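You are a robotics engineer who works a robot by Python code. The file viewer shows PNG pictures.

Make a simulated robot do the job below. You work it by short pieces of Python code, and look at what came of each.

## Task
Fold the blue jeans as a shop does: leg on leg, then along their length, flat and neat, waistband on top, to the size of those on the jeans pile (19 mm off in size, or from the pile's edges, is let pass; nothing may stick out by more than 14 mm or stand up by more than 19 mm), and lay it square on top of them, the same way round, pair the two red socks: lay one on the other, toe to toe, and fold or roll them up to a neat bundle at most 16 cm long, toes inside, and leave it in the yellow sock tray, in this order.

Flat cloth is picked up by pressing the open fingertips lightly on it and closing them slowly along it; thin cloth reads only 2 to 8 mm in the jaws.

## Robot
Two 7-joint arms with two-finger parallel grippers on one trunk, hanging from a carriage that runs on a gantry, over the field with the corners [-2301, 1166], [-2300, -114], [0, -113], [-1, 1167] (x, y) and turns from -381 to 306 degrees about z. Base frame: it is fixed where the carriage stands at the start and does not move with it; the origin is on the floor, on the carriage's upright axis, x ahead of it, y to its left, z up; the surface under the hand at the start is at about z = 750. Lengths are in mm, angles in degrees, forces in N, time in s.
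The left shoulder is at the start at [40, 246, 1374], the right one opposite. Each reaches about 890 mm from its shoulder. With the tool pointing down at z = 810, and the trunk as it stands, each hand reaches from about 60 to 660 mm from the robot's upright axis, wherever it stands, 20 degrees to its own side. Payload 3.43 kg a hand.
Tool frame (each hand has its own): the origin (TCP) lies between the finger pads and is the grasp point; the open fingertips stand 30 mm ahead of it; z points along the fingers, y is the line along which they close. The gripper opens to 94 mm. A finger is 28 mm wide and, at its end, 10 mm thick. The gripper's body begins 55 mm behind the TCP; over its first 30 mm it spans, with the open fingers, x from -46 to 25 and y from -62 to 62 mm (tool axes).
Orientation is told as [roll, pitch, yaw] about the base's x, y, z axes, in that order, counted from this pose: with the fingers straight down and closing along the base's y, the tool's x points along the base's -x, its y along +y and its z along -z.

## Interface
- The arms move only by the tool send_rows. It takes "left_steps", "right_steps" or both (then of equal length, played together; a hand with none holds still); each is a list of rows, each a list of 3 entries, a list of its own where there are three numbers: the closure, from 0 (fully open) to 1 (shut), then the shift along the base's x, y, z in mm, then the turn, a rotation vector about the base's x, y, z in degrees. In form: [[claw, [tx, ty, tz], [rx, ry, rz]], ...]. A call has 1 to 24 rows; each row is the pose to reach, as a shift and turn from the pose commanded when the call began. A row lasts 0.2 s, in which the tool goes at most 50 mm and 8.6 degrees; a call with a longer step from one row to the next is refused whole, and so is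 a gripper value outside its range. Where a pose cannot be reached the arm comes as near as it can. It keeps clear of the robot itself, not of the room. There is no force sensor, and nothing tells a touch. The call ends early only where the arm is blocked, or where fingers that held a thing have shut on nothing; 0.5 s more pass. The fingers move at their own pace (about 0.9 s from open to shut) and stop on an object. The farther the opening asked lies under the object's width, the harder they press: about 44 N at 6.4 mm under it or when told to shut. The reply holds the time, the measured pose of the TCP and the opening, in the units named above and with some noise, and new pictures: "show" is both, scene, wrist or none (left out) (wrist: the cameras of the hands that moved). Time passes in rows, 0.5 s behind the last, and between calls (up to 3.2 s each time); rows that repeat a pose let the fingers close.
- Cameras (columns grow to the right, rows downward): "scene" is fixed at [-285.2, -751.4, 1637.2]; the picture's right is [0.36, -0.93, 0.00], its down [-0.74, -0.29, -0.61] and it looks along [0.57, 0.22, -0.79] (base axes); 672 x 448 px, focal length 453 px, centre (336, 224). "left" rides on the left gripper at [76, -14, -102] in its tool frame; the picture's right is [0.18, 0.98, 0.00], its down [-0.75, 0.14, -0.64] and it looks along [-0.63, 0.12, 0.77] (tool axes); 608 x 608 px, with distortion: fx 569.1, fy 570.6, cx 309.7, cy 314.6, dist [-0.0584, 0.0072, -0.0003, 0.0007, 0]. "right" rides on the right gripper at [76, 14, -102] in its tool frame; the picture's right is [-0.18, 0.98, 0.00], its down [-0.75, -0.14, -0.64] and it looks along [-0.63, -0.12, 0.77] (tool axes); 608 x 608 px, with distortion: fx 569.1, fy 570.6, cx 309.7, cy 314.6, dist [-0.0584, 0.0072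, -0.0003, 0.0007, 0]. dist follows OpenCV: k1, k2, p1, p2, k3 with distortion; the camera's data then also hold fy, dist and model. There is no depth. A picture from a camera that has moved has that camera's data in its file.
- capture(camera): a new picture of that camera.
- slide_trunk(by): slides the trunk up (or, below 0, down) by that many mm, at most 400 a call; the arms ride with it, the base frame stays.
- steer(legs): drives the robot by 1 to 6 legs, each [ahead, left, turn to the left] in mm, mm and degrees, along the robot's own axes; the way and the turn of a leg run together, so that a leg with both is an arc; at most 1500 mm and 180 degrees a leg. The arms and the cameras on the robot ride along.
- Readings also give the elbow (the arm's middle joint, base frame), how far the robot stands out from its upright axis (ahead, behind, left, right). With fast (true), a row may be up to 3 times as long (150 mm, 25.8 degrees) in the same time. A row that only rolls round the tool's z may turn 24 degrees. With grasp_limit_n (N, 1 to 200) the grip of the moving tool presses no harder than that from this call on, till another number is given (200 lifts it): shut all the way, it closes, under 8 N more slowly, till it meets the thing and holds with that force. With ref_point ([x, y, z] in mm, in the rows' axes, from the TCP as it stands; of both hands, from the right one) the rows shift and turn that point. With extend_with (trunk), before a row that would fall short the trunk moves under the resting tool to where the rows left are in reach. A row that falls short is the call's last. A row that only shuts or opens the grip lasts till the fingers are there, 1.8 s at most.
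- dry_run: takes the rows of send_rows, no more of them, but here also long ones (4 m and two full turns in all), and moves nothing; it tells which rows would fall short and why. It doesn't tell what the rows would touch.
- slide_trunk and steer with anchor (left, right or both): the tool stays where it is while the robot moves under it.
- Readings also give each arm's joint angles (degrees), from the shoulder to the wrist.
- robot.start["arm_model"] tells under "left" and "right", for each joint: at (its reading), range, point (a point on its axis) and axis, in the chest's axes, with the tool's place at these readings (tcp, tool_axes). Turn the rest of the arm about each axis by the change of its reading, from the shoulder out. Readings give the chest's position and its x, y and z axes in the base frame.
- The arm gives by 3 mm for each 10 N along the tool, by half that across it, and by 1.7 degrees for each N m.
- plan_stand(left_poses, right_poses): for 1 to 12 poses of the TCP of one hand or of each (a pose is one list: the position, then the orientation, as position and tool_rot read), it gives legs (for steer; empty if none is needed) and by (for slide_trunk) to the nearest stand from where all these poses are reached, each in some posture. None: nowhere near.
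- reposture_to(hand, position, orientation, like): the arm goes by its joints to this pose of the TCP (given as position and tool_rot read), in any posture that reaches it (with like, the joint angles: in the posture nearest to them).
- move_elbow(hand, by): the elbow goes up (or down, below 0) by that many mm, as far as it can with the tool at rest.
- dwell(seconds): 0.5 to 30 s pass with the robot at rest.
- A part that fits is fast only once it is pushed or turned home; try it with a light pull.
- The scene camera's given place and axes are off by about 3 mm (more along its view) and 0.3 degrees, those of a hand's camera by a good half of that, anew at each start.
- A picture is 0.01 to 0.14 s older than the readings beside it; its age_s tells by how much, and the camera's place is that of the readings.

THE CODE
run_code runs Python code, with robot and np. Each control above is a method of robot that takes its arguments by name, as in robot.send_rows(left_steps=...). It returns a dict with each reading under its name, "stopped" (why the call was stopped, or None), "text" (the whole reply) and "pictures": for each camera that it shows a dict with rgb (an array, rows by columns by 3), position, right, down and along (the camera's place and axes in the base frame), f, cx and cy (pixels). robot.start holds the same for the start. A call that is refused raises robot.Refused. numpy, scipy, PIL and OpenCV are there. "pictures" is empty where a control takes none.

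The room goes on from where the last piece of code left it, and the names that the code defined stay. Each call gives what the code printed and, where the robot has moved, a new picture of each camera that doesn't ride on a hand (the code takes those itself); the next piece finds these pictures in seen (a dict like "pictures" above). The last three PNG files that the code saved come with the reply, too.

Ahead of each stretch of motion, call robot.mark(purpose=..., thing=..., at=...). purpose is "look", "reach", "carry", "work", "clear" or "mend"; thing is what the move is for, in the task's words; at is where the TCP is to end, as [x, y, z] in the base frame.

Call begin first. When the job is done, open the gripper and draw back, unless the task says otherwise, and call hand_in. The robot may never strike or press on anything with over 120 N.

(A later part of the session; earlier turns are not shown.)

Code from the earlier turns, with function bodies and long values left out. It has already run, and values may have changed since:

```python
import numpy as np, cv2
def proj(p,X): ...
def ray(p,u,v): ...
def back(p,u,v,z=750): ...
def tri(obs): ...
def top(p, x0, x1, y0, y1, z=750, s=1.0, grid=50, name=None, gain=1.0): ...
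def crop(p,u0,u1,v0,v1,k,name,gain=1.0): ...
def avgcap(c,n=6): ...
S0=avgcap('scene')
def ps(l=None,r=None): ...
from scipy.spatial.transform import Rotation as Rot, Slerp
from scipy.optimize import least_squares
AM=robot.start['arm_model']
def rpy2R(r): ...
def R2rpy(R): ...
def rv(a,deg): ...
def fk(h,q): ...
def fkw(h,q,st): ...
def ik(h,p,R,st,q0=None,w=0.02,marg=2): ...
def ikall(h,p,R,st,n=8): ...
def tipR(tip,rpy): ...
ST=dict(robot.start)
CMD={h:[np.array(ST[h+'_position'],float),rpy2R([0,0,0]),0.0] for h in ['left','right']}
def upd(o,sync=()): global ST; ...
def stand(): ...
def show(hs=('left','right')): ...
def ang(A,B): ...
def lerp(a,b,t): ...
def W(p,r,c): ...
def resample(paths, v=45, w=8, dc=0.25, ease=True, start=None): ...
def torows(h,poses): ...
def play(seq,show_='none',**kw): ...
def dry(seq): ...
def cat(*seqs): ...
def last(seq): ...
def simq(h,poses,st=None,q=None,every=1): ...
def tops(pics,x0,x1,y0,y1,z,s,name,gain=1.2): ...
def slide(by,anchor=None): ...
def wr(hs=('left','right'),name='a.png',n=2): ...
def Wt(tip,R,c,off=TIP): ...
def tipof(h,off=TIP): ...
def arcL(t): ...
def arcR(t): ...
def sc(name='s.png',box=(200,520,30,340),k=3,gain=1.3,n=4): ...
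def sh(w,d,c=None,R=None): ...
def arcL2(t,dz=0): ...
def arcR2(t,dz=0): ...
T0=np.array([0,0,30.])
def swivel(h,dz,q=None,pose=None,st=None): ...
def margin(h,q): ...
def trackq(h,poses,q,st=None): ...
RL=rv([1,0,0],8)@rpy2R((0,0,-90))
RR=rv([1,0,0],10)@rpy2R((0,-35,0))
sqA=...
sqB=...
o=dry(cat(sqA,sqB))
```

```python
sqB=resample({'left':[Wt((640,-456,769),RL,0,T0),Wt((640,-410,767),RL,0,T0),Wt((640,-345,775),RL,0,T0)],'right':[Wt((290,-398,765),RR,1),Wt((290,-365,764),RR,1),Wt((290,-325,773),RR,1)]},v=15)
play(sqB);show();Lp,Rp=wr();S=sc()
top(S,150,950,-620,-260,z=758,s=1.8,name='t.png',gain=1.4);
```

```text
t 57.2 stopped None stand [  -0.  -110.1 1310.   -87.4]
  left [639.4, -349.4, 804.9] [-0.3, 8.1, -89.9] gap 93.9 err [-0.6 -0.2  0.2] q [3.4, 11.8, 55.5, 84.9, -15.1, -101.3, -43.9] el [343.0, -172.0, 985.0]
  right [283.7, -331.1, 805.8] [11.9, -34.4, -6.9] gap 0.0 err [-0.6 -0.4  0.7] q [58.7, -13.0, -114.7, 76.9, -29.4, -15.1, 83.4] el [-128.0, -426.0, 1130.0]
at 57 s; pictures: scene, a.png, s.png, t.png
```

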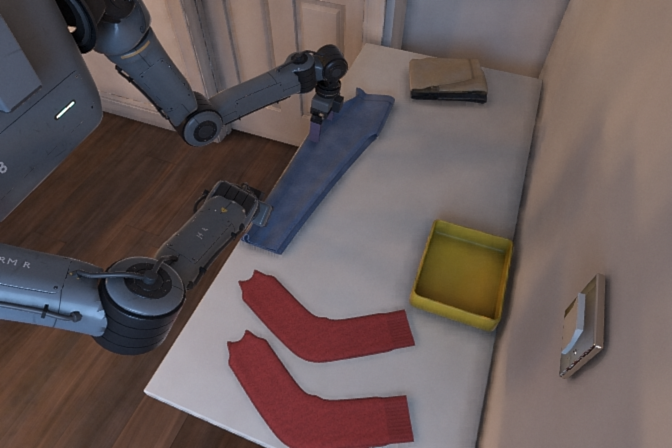

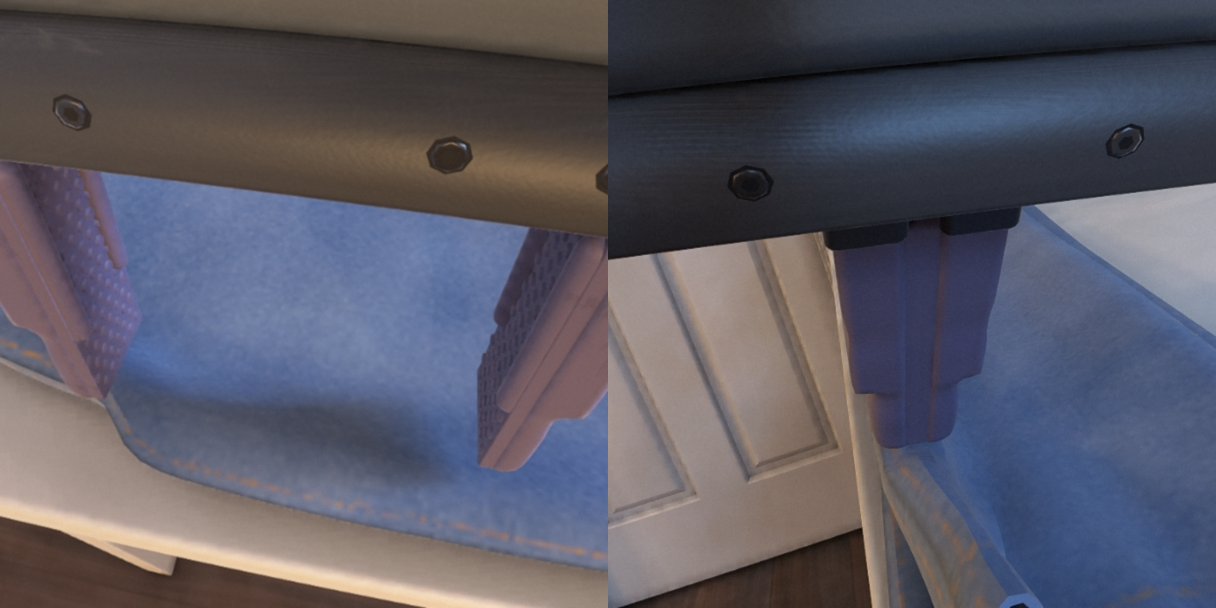

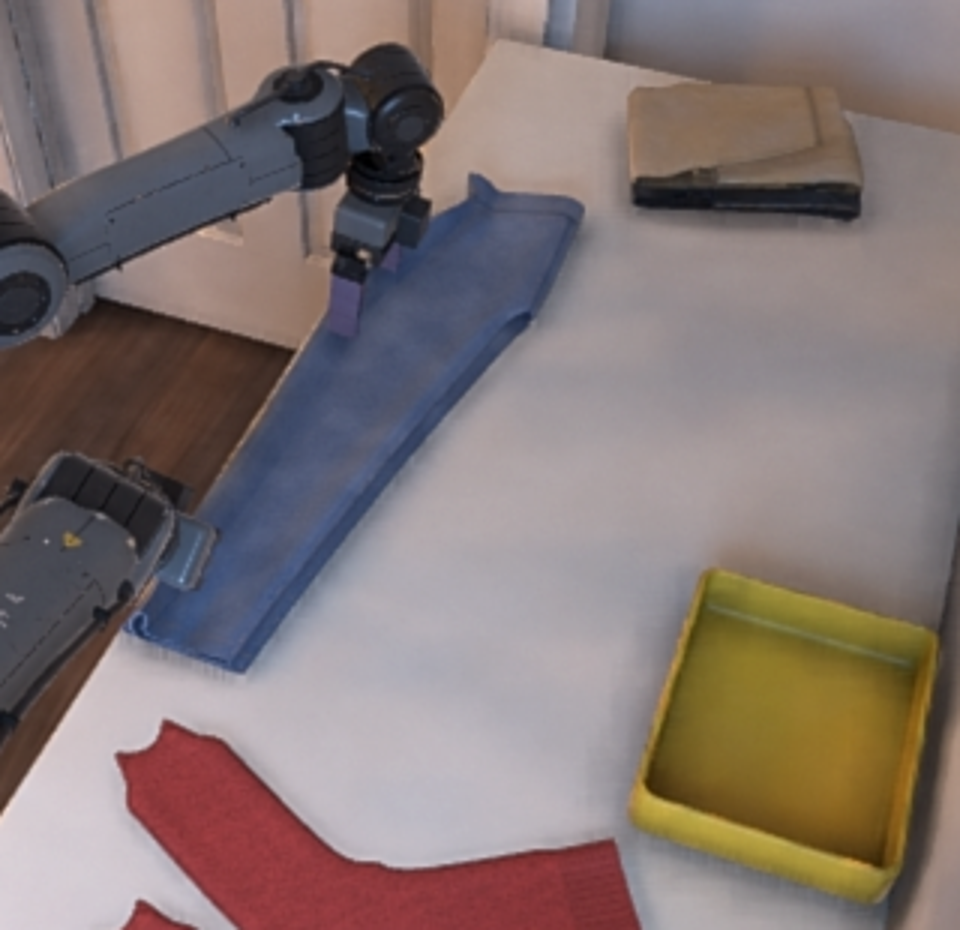

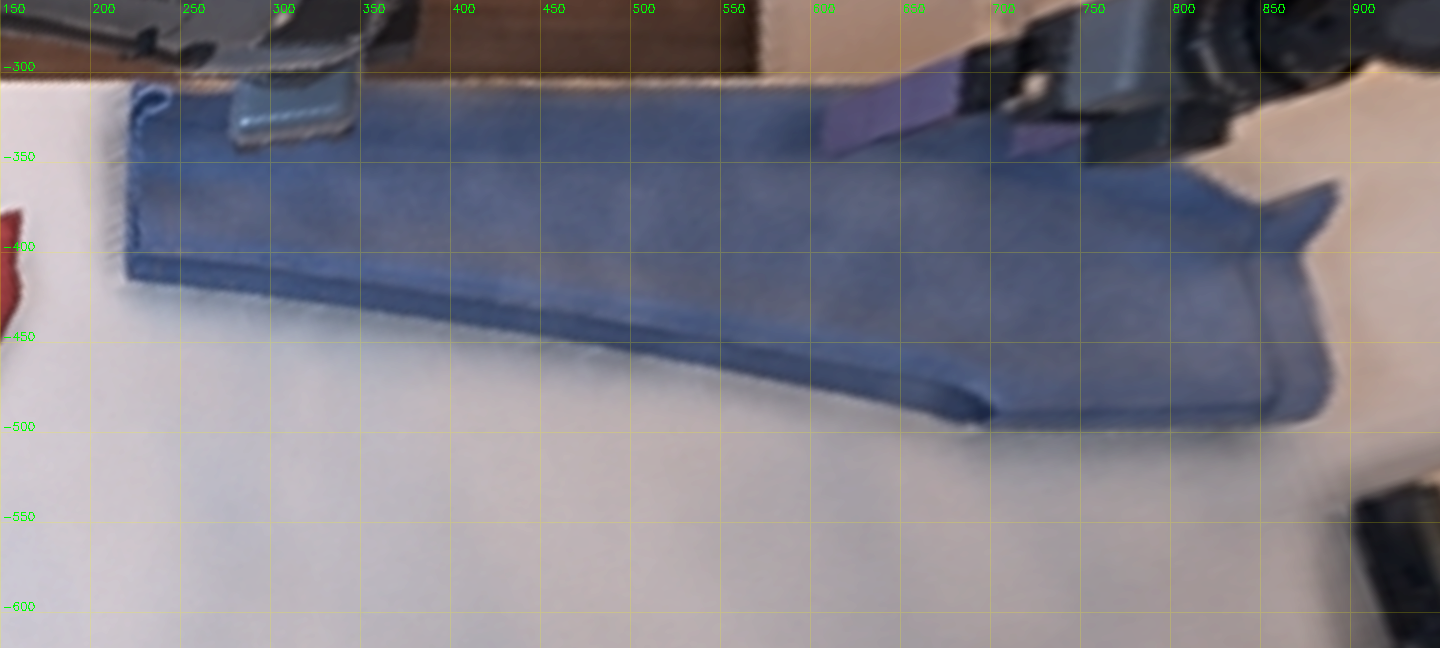

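```python
SOFF=np.array([-9,-5.5,0])
_avg=avgcap
def avgcap(c,n=6):
    p=_avg(c,n)
    if c=='scene': p['position']=p['position']+SOFF
    return p
S0['position']=S0['position']+SOFF
S=avgcap('scene',10)
crop(S,225,305,205,265,14,'a.png',1.6);crop(S,330,410,75,145,14,'b.png',1.6)
```

```text
at 57 s; pictures: a.png, b.png
```

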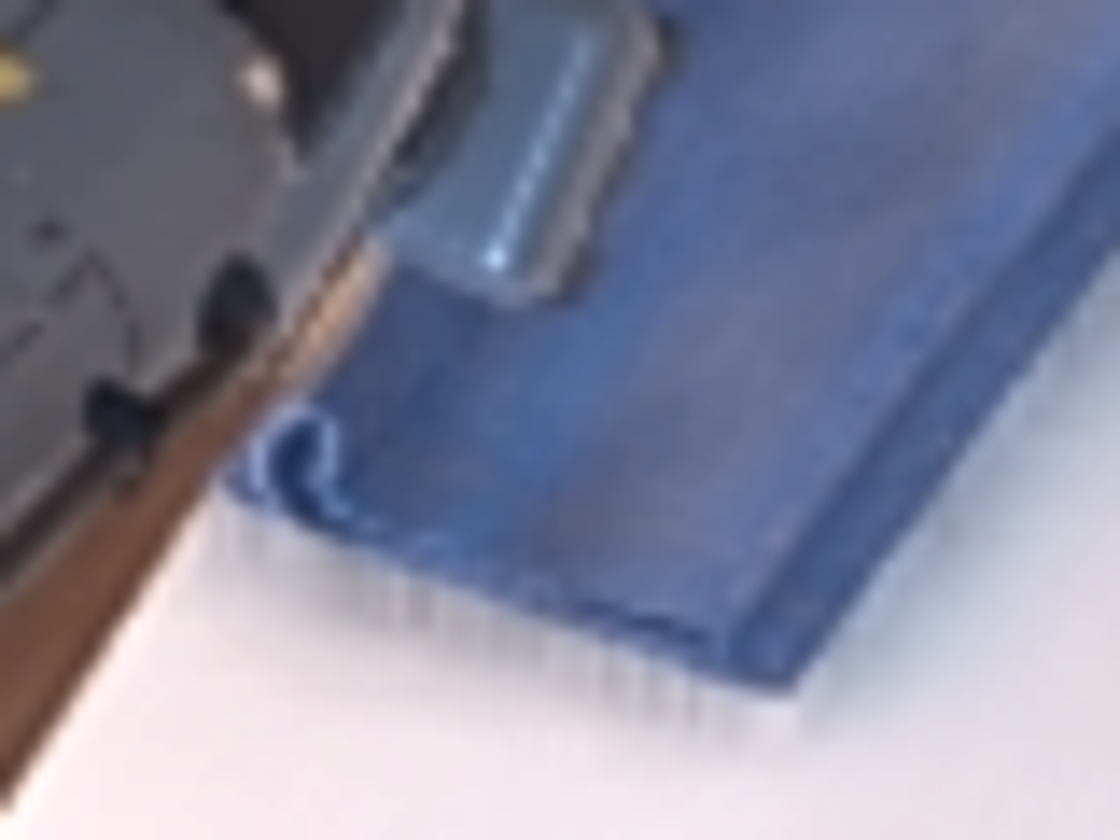

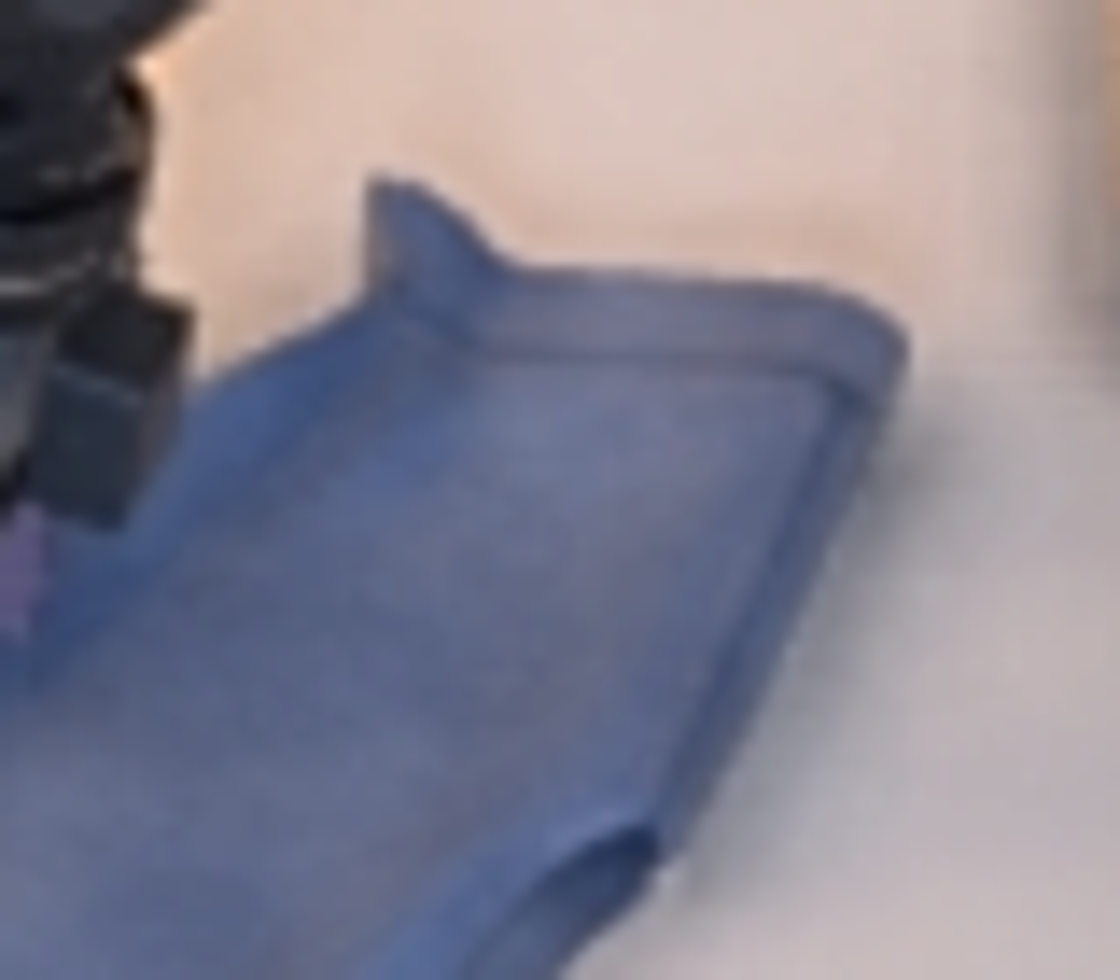

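```python
def Rh(tilt,yaw=-90): return rv([0,0,1],yaw+90)@rv([0,1,0],-tilt)@rpy2R((0,0,-90))   # tilt>0: fingers point to +x
l,r=CMD['left'],CMD['right']
robot.mark(purpose='reach',thing='blue jeans: hems',at=[226,-365,783])
sq=resample({'left':[sh(l,(-10,0,35)),Wt((430,-360,830),Rh(0),0.3,T0),Wt((235,-365,810),Rh(6),0.48,T0),Wt((226,-365,785),Rh(6),0.48,T0)],
             'right':[sh(r,(-15,-5,40)),W((20,-420,930),(5,-20,-30),0.5),W((-260,-470,1000),(0,0,-60),0),W((-300,-470,1005),(0,0,-65),0)]},v=45)
o=dry(sq)
for h in sq: simq(h,sq[h],every=4)
if 'every row' in o['text']:
    play(sq);show();Lp,=wr(('left',));S=sc()
    tops([Lp],150,330,-460,-270,757,4,'t.png')
```

```text
dry 16 left hand would fall short: row 10, 11, 12, 13, 14, 15, 16 (row 10: the arm would meet the robot's body; short by 10.0 mm and 0.0 degrees; the last pose is in reach with the trunk moved by -500.0 mm; with extend_with the robot looks for a place from which the rows are in reach)
left 0 [ 635. -349.  822.] 0.0 0.0 [   3.   11.   56.   88.  -15. -104.  -44.] [ 339. -172.  984.]
left 4 [ 519. -355.  851.] 0.0 0.0 [  -2.   -5.   52.  111.  -15. -109.  -40.] [ 242. -148.  970.]
left 8 [ 396. -361.  857.] 0.0 0.0 [ -14.  -16.   37.  126.  -17. -105.  -25.] [171. -85. 983.]
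left 12 [ 278. -364.  845.] 0.0 0.0 [ -28.   -4.    8.  129.  -23. -101.   11.] [222. -11. 996.]
left 15 [ 223. -365.  815.] 0.0 0.0 [-26.   6.  -7. 124. -25. -98.  31.] [275. -16. 994.]
right 0 [ 277. -333.  825.] 0.0 0.0 [  61.  -11. -113.   81.  -31.  -16.   85.] [-138. -436. 1140.]
right 4 [ 132. -382.  892.] 0.0 0.0 [  72.    9. -108.  110.  -46.  -28.  108.] [-256. -481. 1194.]
right 8 [ -28. -429.  942.] 0.0 0.0 [  83.   30. -107.  128.  -61.  -25.  128.] [-374. -472. 1262.]
right 12 [-195. -458.  984.] 0.0 0.0 [  93.   53. -107.  133.  -73.  -10.  134.] [-487. -399. 1313.]
right 15 [-300. -470. 1005.] 0.0 0.0 [  98.   68. -108.  130.  -80.   -4.  129.] [-541. -327. 1323.]
at 57 s; pictures: scene
```

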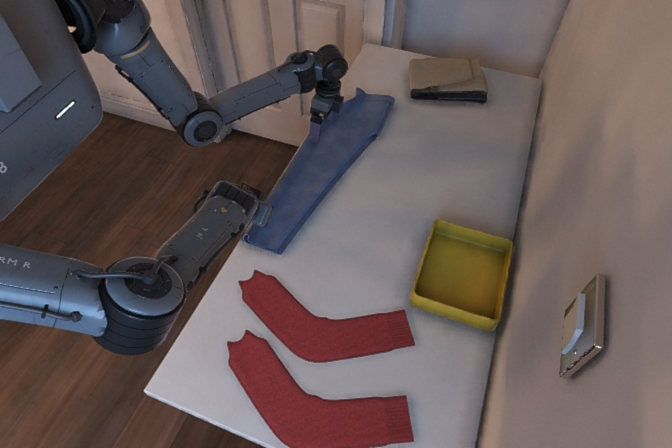

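```python
def steer_base(dx,dy,turn=0,anchor=None):
    a=np.radians(stand()[3]);legs=[]
    if abs(dx)+abs(dy)>0: legs.append([float(dx*np.cos(a)+dy*np.sin(a)),float(-dx*np.sin(a)+dy*np.cos(a)),0])
    if turn: legs.append([0,0,float(turn)])
    o=robot.steer(legs=legs,**({'anchor':anchor} if anchor else {}));upd(o,['left','right']);print('steer',o['stopped'],o.get('cut short'));return o
l,r=CMD['left'],CMD['right']
play(resample({'left':[sh(l,(-10,0,40),0.2)],'right':[sh(r,(-10,-3,45),0.8)]},v=30))
steer_base(-140,1);show()
sq=resample({'left':[Wt((350,-362,825),Rh(2),0.4,T0),Wt((235,-365,810),Rh(6),0.48,T0),Wt((226,-365,785),Rh(6),0.48,T0)],
             'right':[W((-120,-420,930),(5,-20,-30),0.4),W((-290,-460,1000),(0,0,-55),0),W((-320,-470,1005),(0,0,-60),0)]},v=45)
o=dry(sq)
if 'every row' in o['text']:
    play(sq);show();Lp,=wr(('left',));S=sc()
    tops([Lp],150,330,-460,-270,757,4,'t.png')
```

```text
steer None None
t 59.7 stopped None stand [-138.1 -109.2 1310.   -87.5]
  left [490.8, -349.5, 844.7] [-0.3, 8.1, -90.0] gap 75.6 err [0. 0. 0.] q [4.1, 10.1, 56.4, 92.4, -15.3, -108.0, -44.7] el [197.0, -176.0, 983.0]
  right [135.5, -333.1, 850.7] [12.3, -34.3, -7.2] gap 18.9 err [0. 0. 0.] q [62.5, -9.9, -110.1, 85.3, -34.7, -17.5, 87.4] el [-283.0, -442.0, 1149.0]
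dry 13 every row is in reach
t 62.9 stopped None stand [-138.1 -109.2 1309.9  -87.5]
  left [222.5, -364.7, 814.8] [6.1, 0.1, -90.0] gap 48.7 err [-0.4  0.3 -0. ] q [-25.1, -4.0, 18.9, 122.3, -14.5, -95.4, -6.8] el [91.0, -22.0, 991.0]
  right [-319.9, -470.0, 1004.7] [0.2, 0.1, -59.7] gap 93.9 err [ 0.1  0.  -0.3] q [103.7, 44.4, -114.5, 130.3, -72.3, -1.8, 145.7] el [-588.0, -426.0, 1359.0]
at 63 s; pictures: scene, a.png, s.png, t.png
```

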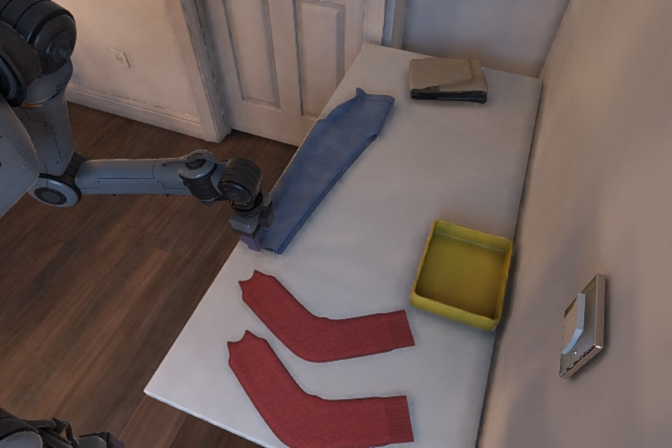

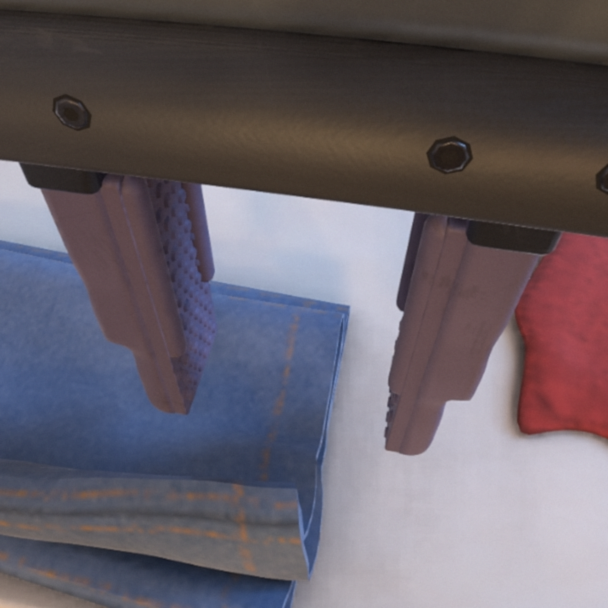

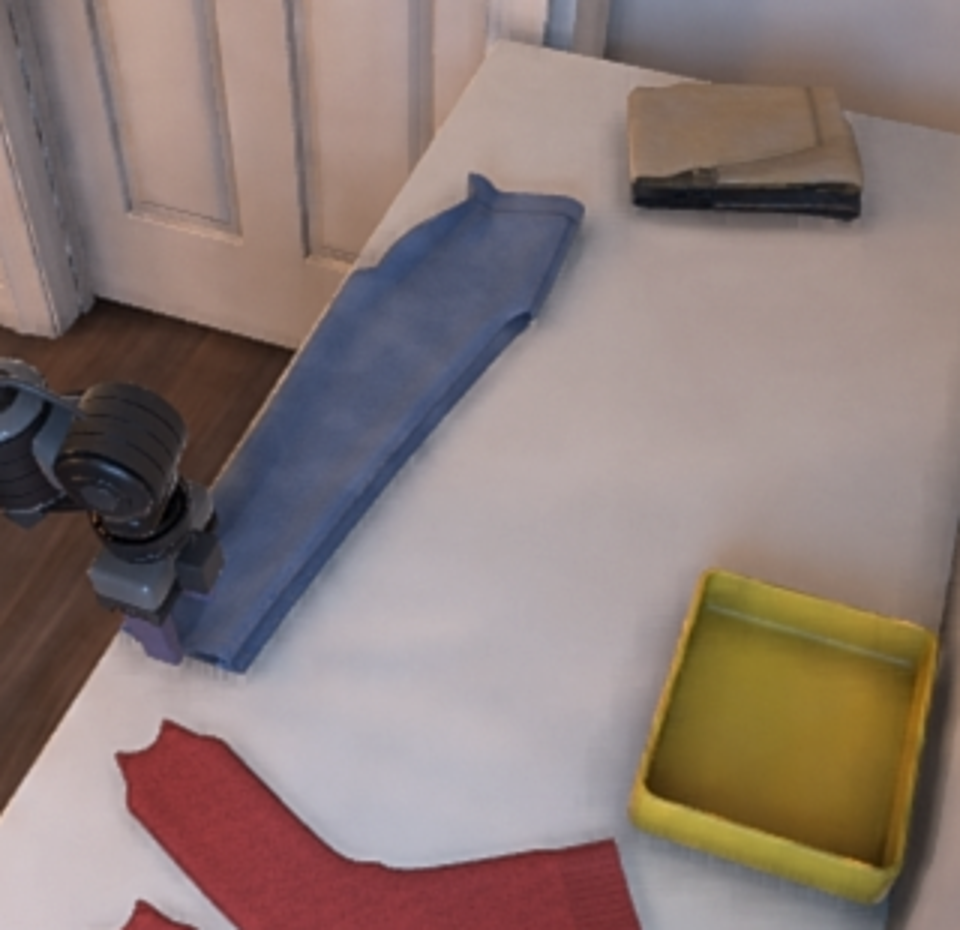

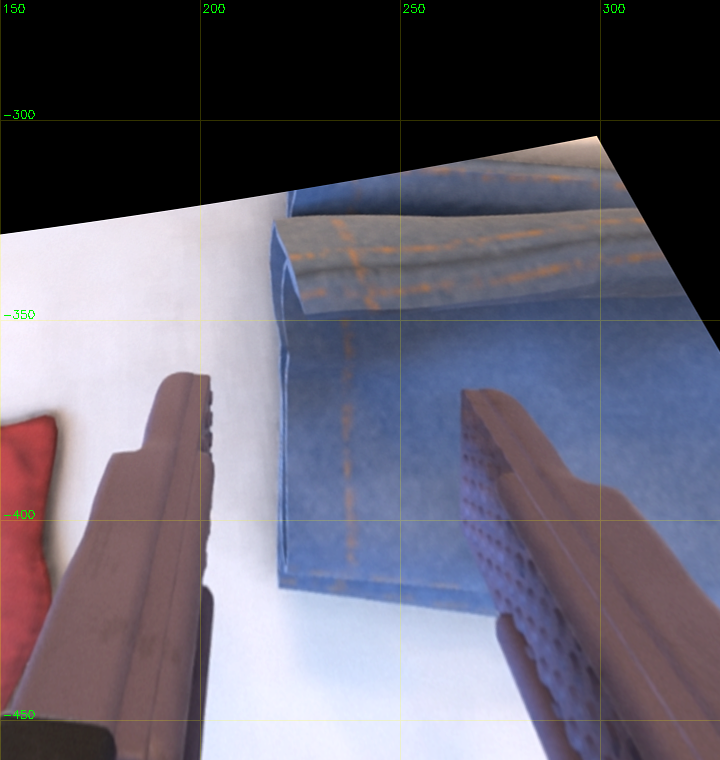

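```python
robot.mark(purpose='mend',thing='blue jeans: curled seam at the hem',at=[233,-312,790])
sq=resample({'left':[Wt((236,-366,774),Rh(6),0.48,T0),Wt((236,-338,772),Rh(6),0.48,T0),Wt((236,-316,765),Rh(6),0.48,T0),Wt((236,-314,757),Rh(6),0.48,T0)]},v=14)
play(sq);show(('left',));La1,=wr(('left',))
robot.mark(purpose='reach',thing='blue jeans: hems',at=[234,-364,782])
sq=resample({'left':[Wt((236,-320,780),Rh(6),0.48,T0),Wt((237,-358,778),Rh(6),0.48,T0),Wt((238,-364,765),Rh(6),0.48,T0),Wt((238,-364,750.5),Rh(6),0.48,T0)]},v=[20,25,15,8])
play(sq);show(('left',));print(tipof('left',T0));Lp,=wr(('left',),'b.png');S=sc(box=(220,340,180,280),k=8)
```

```text
t 64.8 stopped None stand [-138.2 -109.2 1309.9  -87.5]
  left [233.2, -314.1, 787.4] [6.2, 0.1, -90.0] gap 48.7 err [ 0.3 -0.1  0.6] q [-32.2, -7.4, 23.1, 122.5, -15.2, -87.4, -10.6] el [71.0, 15.0, 1009.0]
t 66.4 stopped None stand [-138.1 -109.  1310.1  -87.5]
  left [235.4, -364.3, 783.3] [6.0, 0.1, -90.1] gap 48.7 err [ 0.5 -0.3  3. ] q [-24.6, -3.1, 20.0, 116.7, -14.2, -90.3, -7.8] el [97.0, -24.0, 990.0]
[ 238.53594001 -364.25340016  753.46438858]
at 66 s; pictures: scene, a.png, b.png, s.png
```

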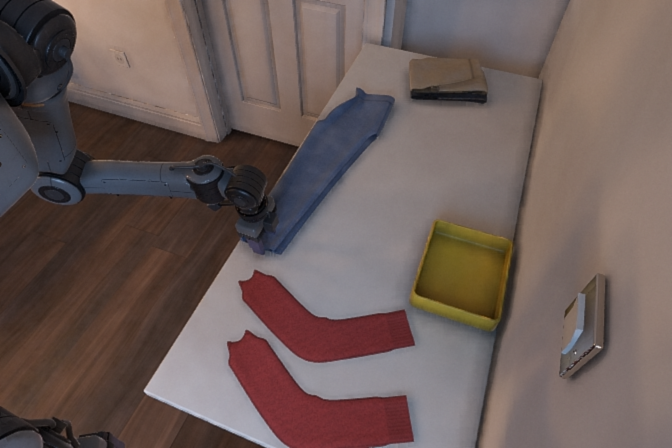

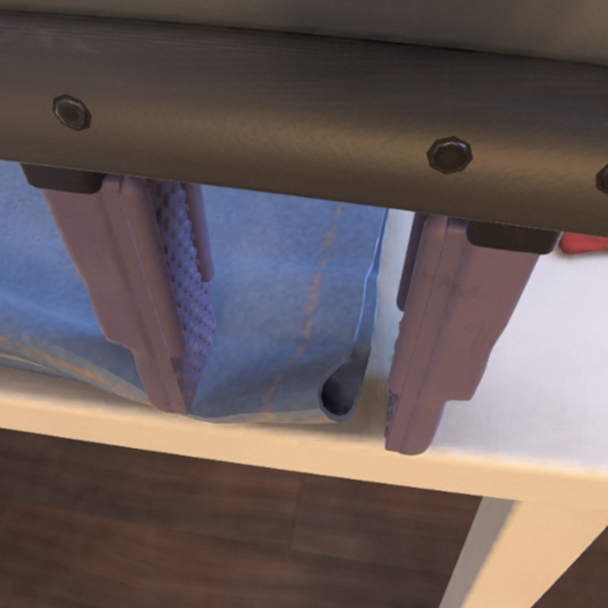

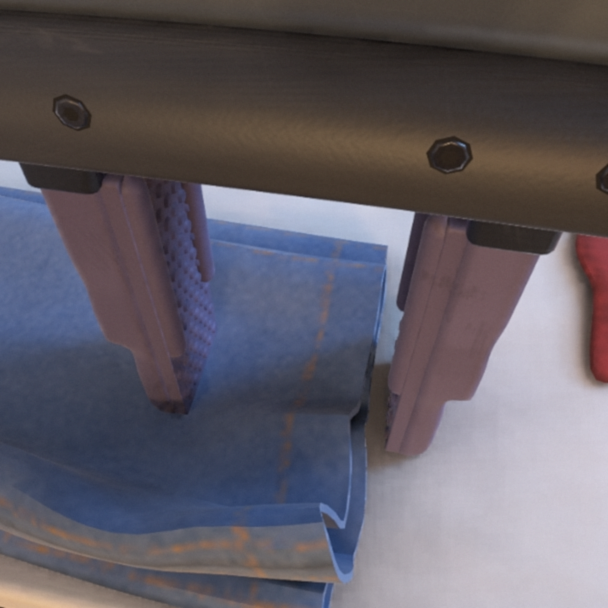

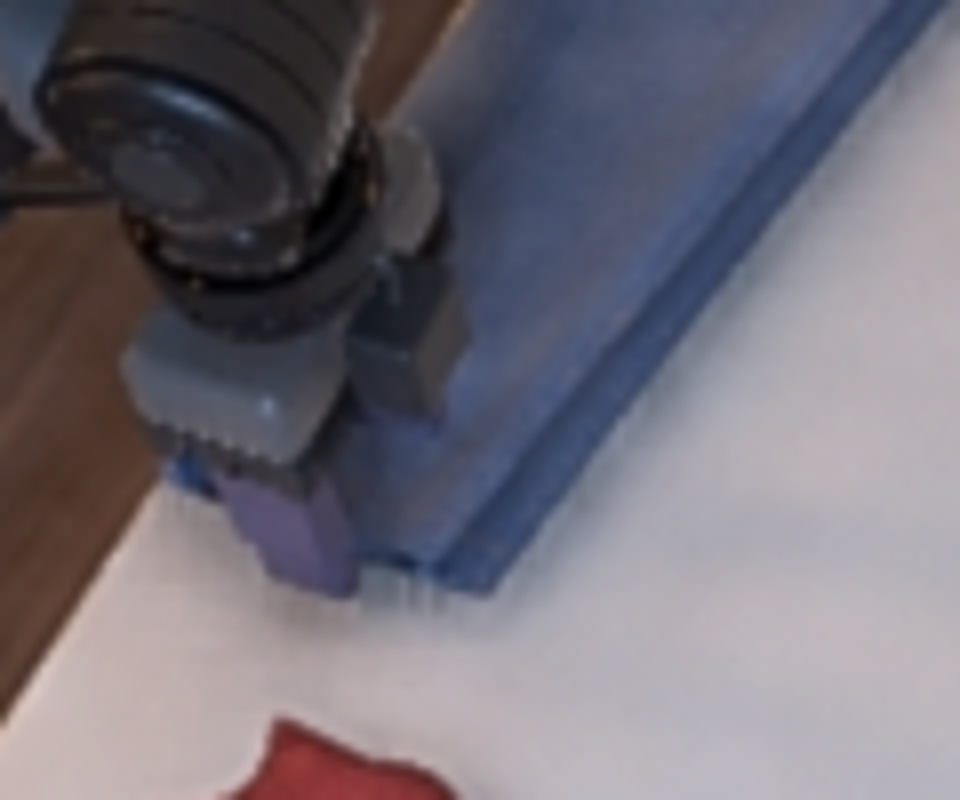

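```python
def cl(g): return 1-g/93.9
ws=[Wt((263-g/2,-364,z),Rh(t),cl(g),T0) for g,t,z in [(38,8,751.2),(28,10,751.5),(18,13,752),(13,14,752.3)]]
ws.append([ws[-1][0],ws[-1][1],1.0])
sq=resample({'left':ws},dc=0.06,ease=False);sq=cat(sq,{'left':[sq['left'][-1]]*2})
play(sq,grasp_limit_n=20);show(('left',));print(tipof('left',T0));Lp,=wr(('left',),'b.png');S=sc(box=(220,340,180,280),k=8)
```

```text
t 70.2 stopped None stand [-138.3 -109.4 1309.9  -87.5]
  left [249.2, -364.5, 784.1] [14.1, -0.3, -90.1] gap 10.2 err [-0.  -0.5  2.7] q [-28.5, 11.6, 8.9, 116.9, -9.9, -88.1, 5.2] el [177.0, -4.0, 1004.0]
[ 256.50817333 -364.66510186  755.00423838]
at 70 s; pictures: scene, b.png, s.png
```

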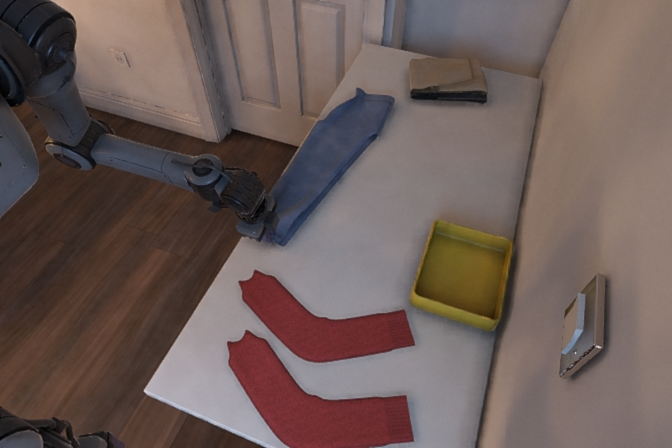

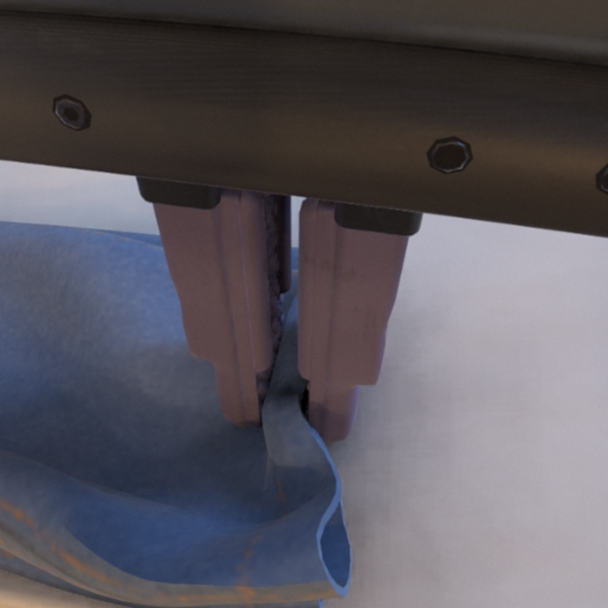

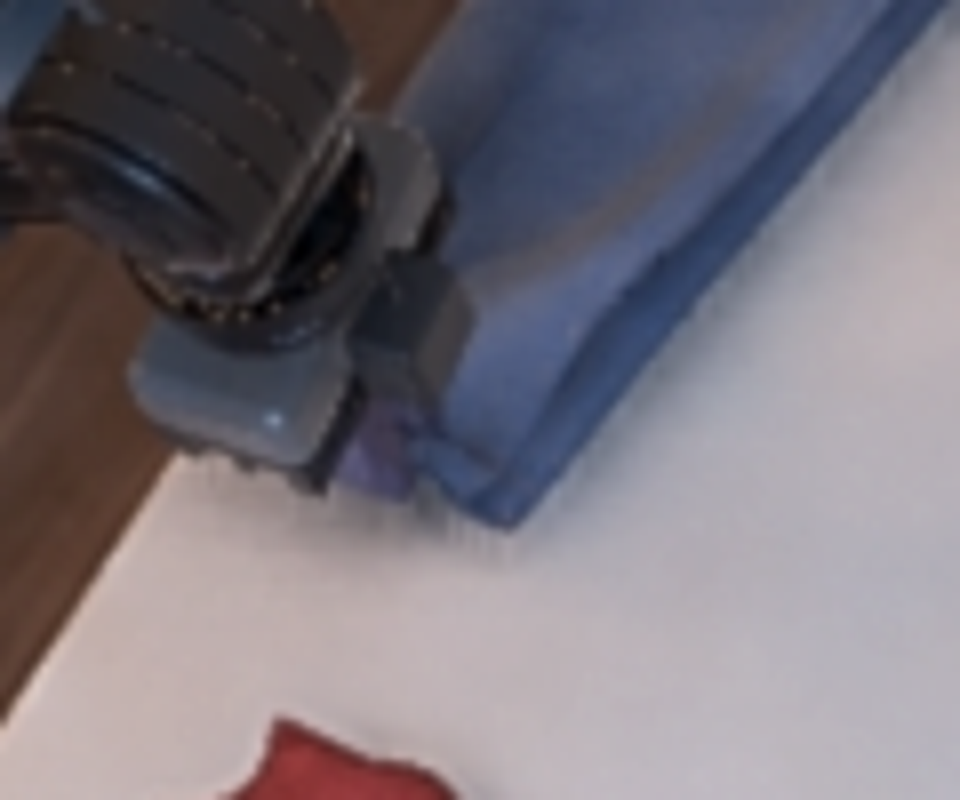

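```python
def arcH(t,xe=542,ye=-375,ze=772):
    a=np.radians(t);f=t/180;x0=256.5
    return Wt(((x0+xe)/2-(xe-x0)/2*np.cos(a),-364+(ye+364)*f,755+120*np.sin(a)+(ze-755)*f),Rh(14-34*f,-90-3*f),1,T0)
dry(resample({'left':[arcH(t) for t in range(10,181,10)]},v=28))
robot.mark(purpose='work',thing='blue jeans: hems folded up',at=arcH(180)[0].tolist())
play(resample({'left':[arcH(t) for t in range(10,91,10)]},v=28));show(('left',));Lp,=wr(('left',),'b.png');S=sc(box=(220,420,80,280),k=5)
```

```text
dry 17 left hand would fall short: row 8, 9, 10, 11, 12, 13, 14 (row 8: joint 6 at its end (1 is at the shoulder); short by 22.0 mm and 2.0 degrees; another posture of the arm reaches the last pose; with extend_with the robot looks for a place from which the rows are in reach)
t 72.8 stopped None stand [-138.1 -109.1 1310.3  -87.5]
  left [359.9, -367.9, 905.8] [0.0, 0.0, -91.3] gap 9.9 err [-40.9   1.6  -7.7] q [-5.1, -2.4, 42.9, 120.6, 4.0, -115.2, -50.4] el [116.0, -131.0, 970.0]
at 73 s; pictures: scene, b.png, s.png
```

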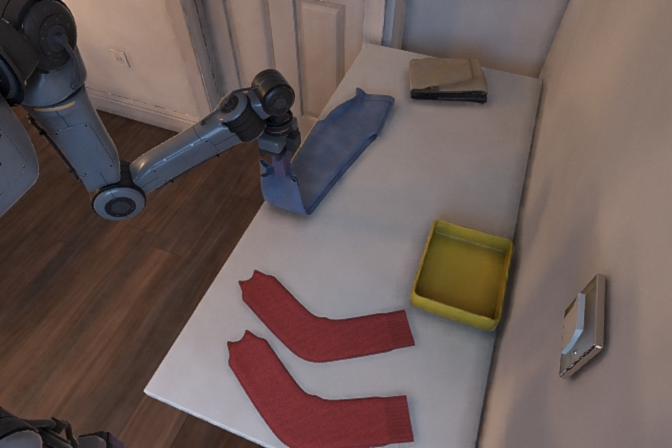

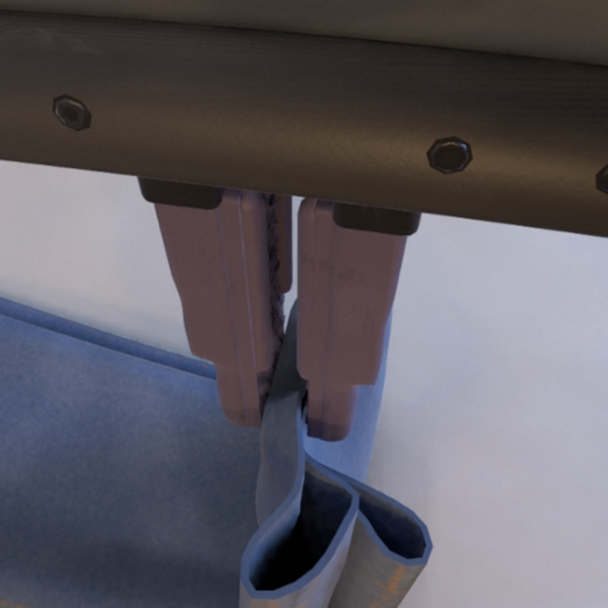

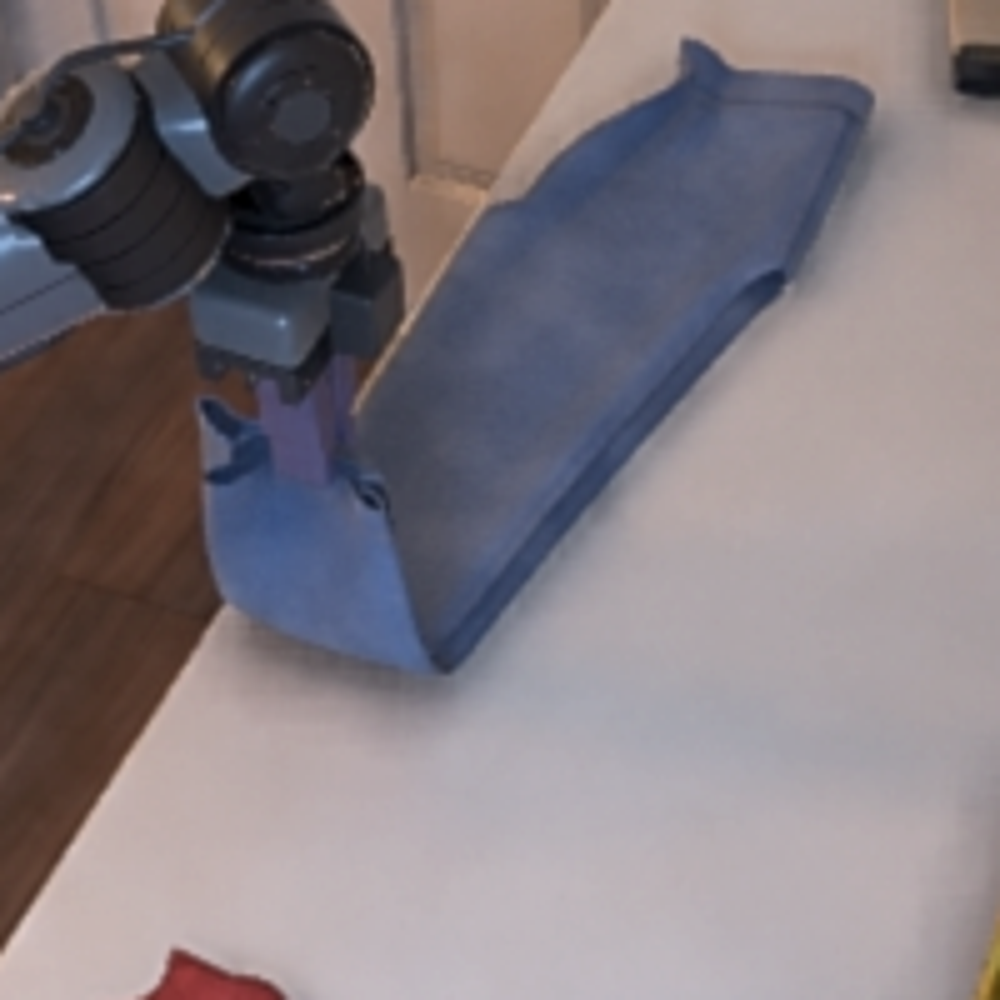

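```python
print(ST['text'][-400:])
slide(75,'left');show()
rest=resample({'left':[arcH(t) for t in range(90,181,10)]},v=26);o=dry(rest);simq('left',rest['left'],every=3)
```

```text
3.7, 44.4, -114.5, 130.4, -72.3, -1.8, 145.7]
right_elbow: [-588.0, -426.0, 1360.0]
left joints allow a turn about the tool's z of: [130.0, 0.0]
trunk travel left (down, up): [-543.0, 238.0]
robot x, y, heading: [-139.2, -107.1, -87.7]
stands out: [400.0, 90.0, 540.0, 540.0]
chest position: [-138.1, -109.1, 1310.3]
chest axes: [[0.0433, -0.9991, 0.0], [0.9991, 0.0433, 0.0001], [-0.0001, 0.0, 1.0]]
None None
t 74.5 stopped None stand [-138.2 -109.1 1385.3  -87.5]
  left [359.5, -368.4, 906.2] [0.1, 0.0, -91.3] gap 9.9 err [0. 0. 0.] q [-6.8, -5.3, 43.2, 111.5, 3.2, -102.9, -50.4] el [99.0, -121.0, 1046.0]
  right [-320.1, -469.9, 1079.8] [0.2, 0.1, -59.7] gap 93.9 err [0. 0. 0.] q [103.8, 44.3, -114.8, 130.4, -72.2, -1.8, 145.7] el [-588.0, -426.0, 1435.0]
dry 11 every row is in reach
left 0 [ 372. -369.  908.] 0.0 0.0 [  -5.   -4.   45.  110.    3. -104.  -53.] [ 105. -133. 1045.]
left 3 [ 446. -371.  909.] 0.0 0.0 [   6.    4.   56.   96.    2. -108.  -62.] [ 159. -186. 1052.]
left 6 [ 513. -373.  876.] 0.0 0.0 [  13.   15.   62.   74.    1. -104.  -67.] [ 225. -220. 1076.]
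left 9 [ 550. -375.  813.] 0.0 0.0 [ 21.  29.  63.  39.  -1. -91. -70.] [ 303. -243. 1126.]
left 10 [ 552. -376.  800.] 0.0 0.0 [ 23.  33.  62.  29.  -1. -87. -70.] [ 322. -247. 1143.]
at 75 s; pictures: scene
```

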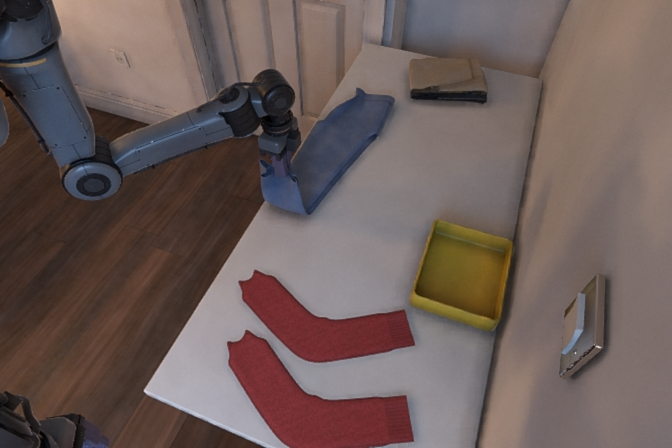

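```python
def go(sq,**kw):
    o=dry(sq)
    if 'every row' not in o['text']: raise SystemExit('not in reach')
    o=play(sq,**kw)
    for h in sq:
        e=np.linalg.norm(np.array(ST[h+'_position'])-CMD[h][0])
        if e>6: print('!! off by',round(e,1),h)
    return o
go(rest);show(('left',));print(tipof('left',T0));Lp,=wr(('left',),'b.png');S=sc(box=(260,420,80,220),k=7)
top(S,350,900,-540,-260,z=762,s=2.6,name='t.png',gain=1.5);
```

```text
dry 11 every row is in reach
t 77.2 stopped None stand [-137.9 -109.1 1384.9  -87.5]
  left [552.7, -375.9, 800.9] [-19.8, 0.2, -93.0] gap 9.9 err [ 0.5 -0.4  0.7] q [22.5, 32.7, 62.1, 29.6, -1.7, -87.1, -69.5] el [321.0, -246.0, 1141.0]
[ 542.55694584 -375.26976124  772.6737489 ]
at 77 s; pictures: scene, b.png, s.png, t.png
```

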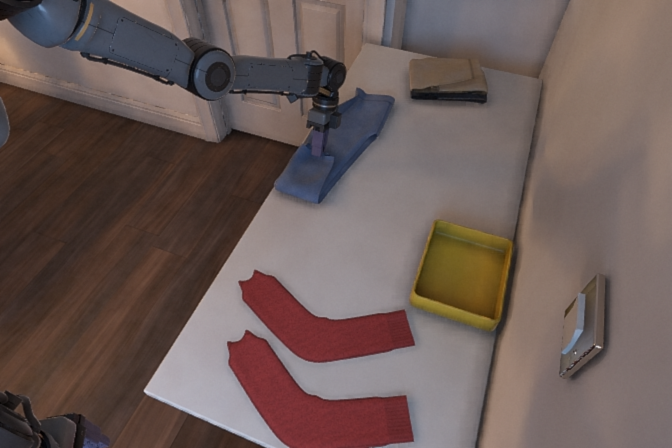

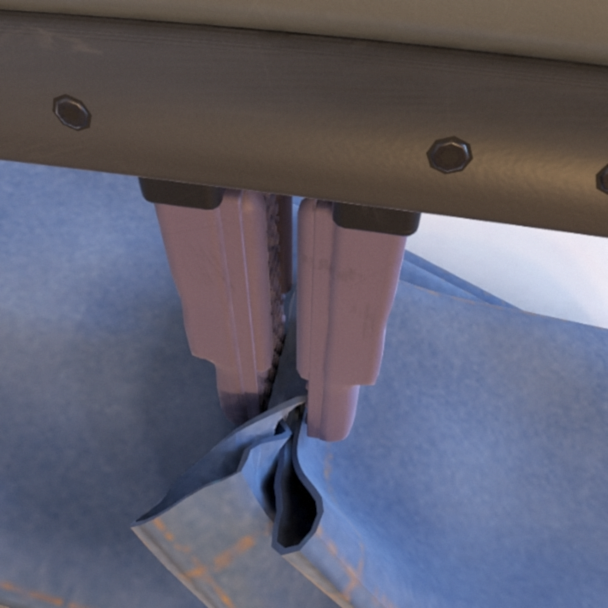

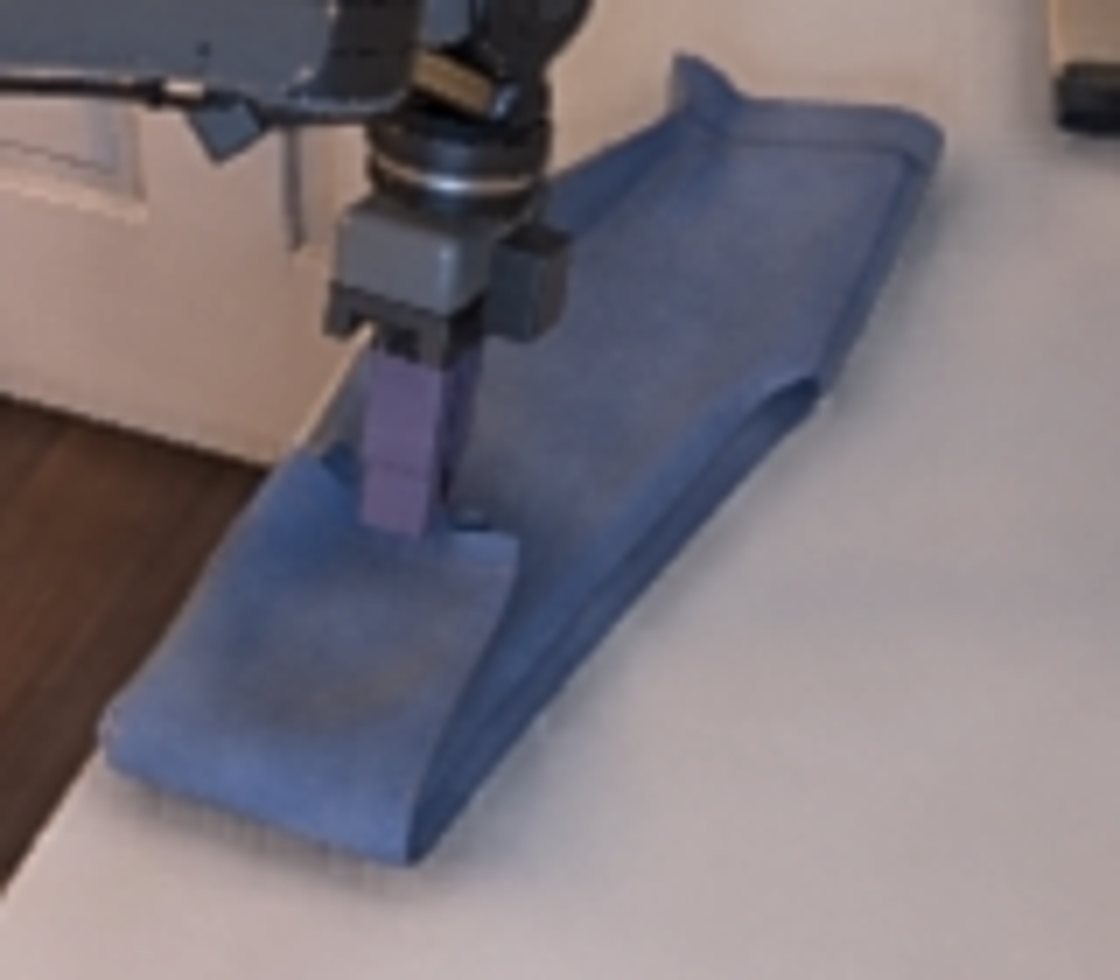

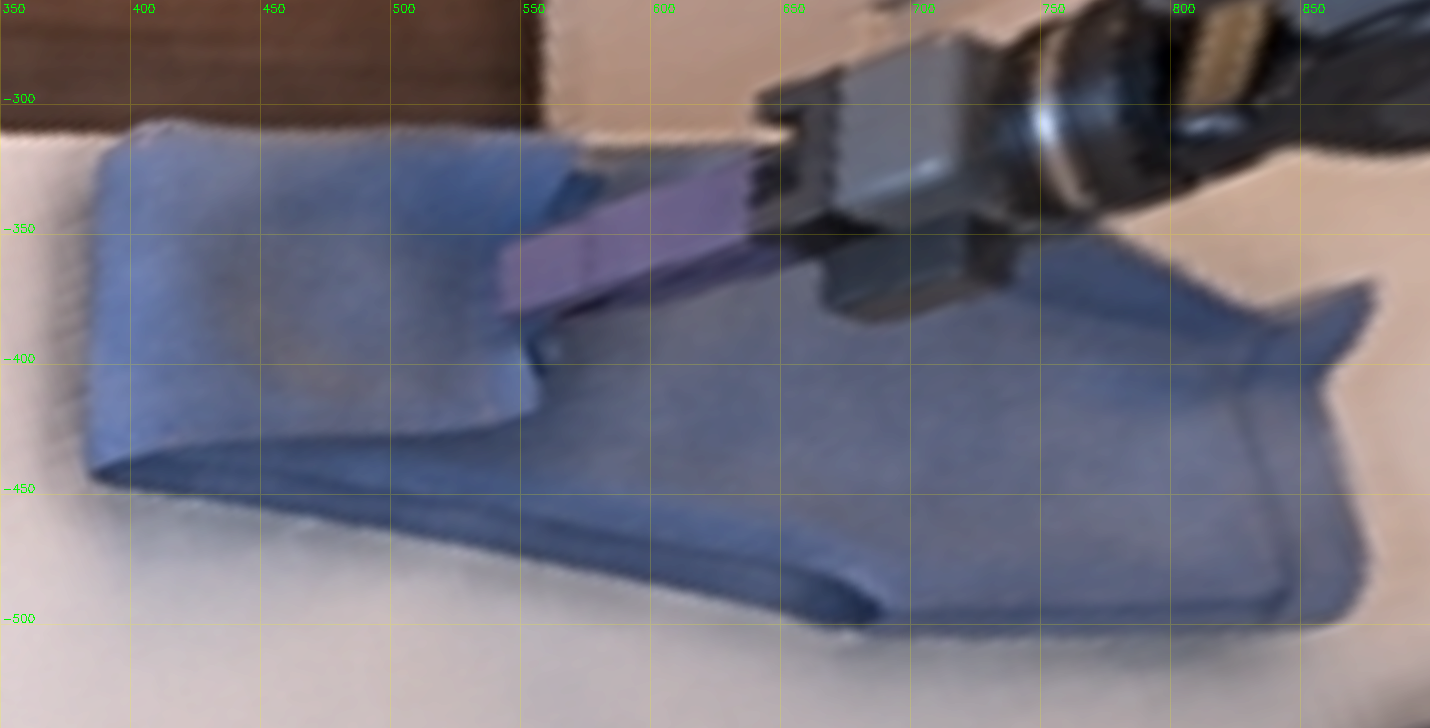

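```python
robot.mark(purpose='work',thing='blue jeans: hems folded up',at=[577,-377,800])
go(resample({'left':[Wt((558,-376,782),Rh(-13,-93),1,T0),Wt((574,-377,771),Rh(-5,-93),1,T0)]},v=15))
robot.mark(purpose='clear',thing='blue jeans',at=[625,-380,850])
go(resample({'left':[Wt((586,-377,769),Rh(-2,-92),cl(36),T0),Wt((622,-378,769),Rh(0,-92),cl(44),T0),Wt((632,-380,800),Rh(0,-91),cl(48),T0),Wt((640,-385,835),Rh(4,-90),cl(52),T0)]},v=[10,14,25,30],dc=0.1))
show(('left',));Lp,=wr(('left',),'b.png');S=sc(box=(260,420,80,220),k=7)
top(S,350,900,-540,-260,z=762,s=2.6,name='t.png',gain=1.5);
```

```text
dry 4 every row is in reach
dry 10 every row is in reach
t 81.0 stopped None stand [-138.1 -109.1 1384.9  -87.5]
  left [637.8, -384.8, 864.7] [4.0, -0.1, -89.9] gap 50.8 err [-0.1  0.2 -0.2] q [16.7, 29.8, 56.0, 50.7, 0.9, -80.7, -64.1] el [304.0, -228.0, 1121.0]
at 81 s; pictures: scene, b.png, s.png, t.png
```

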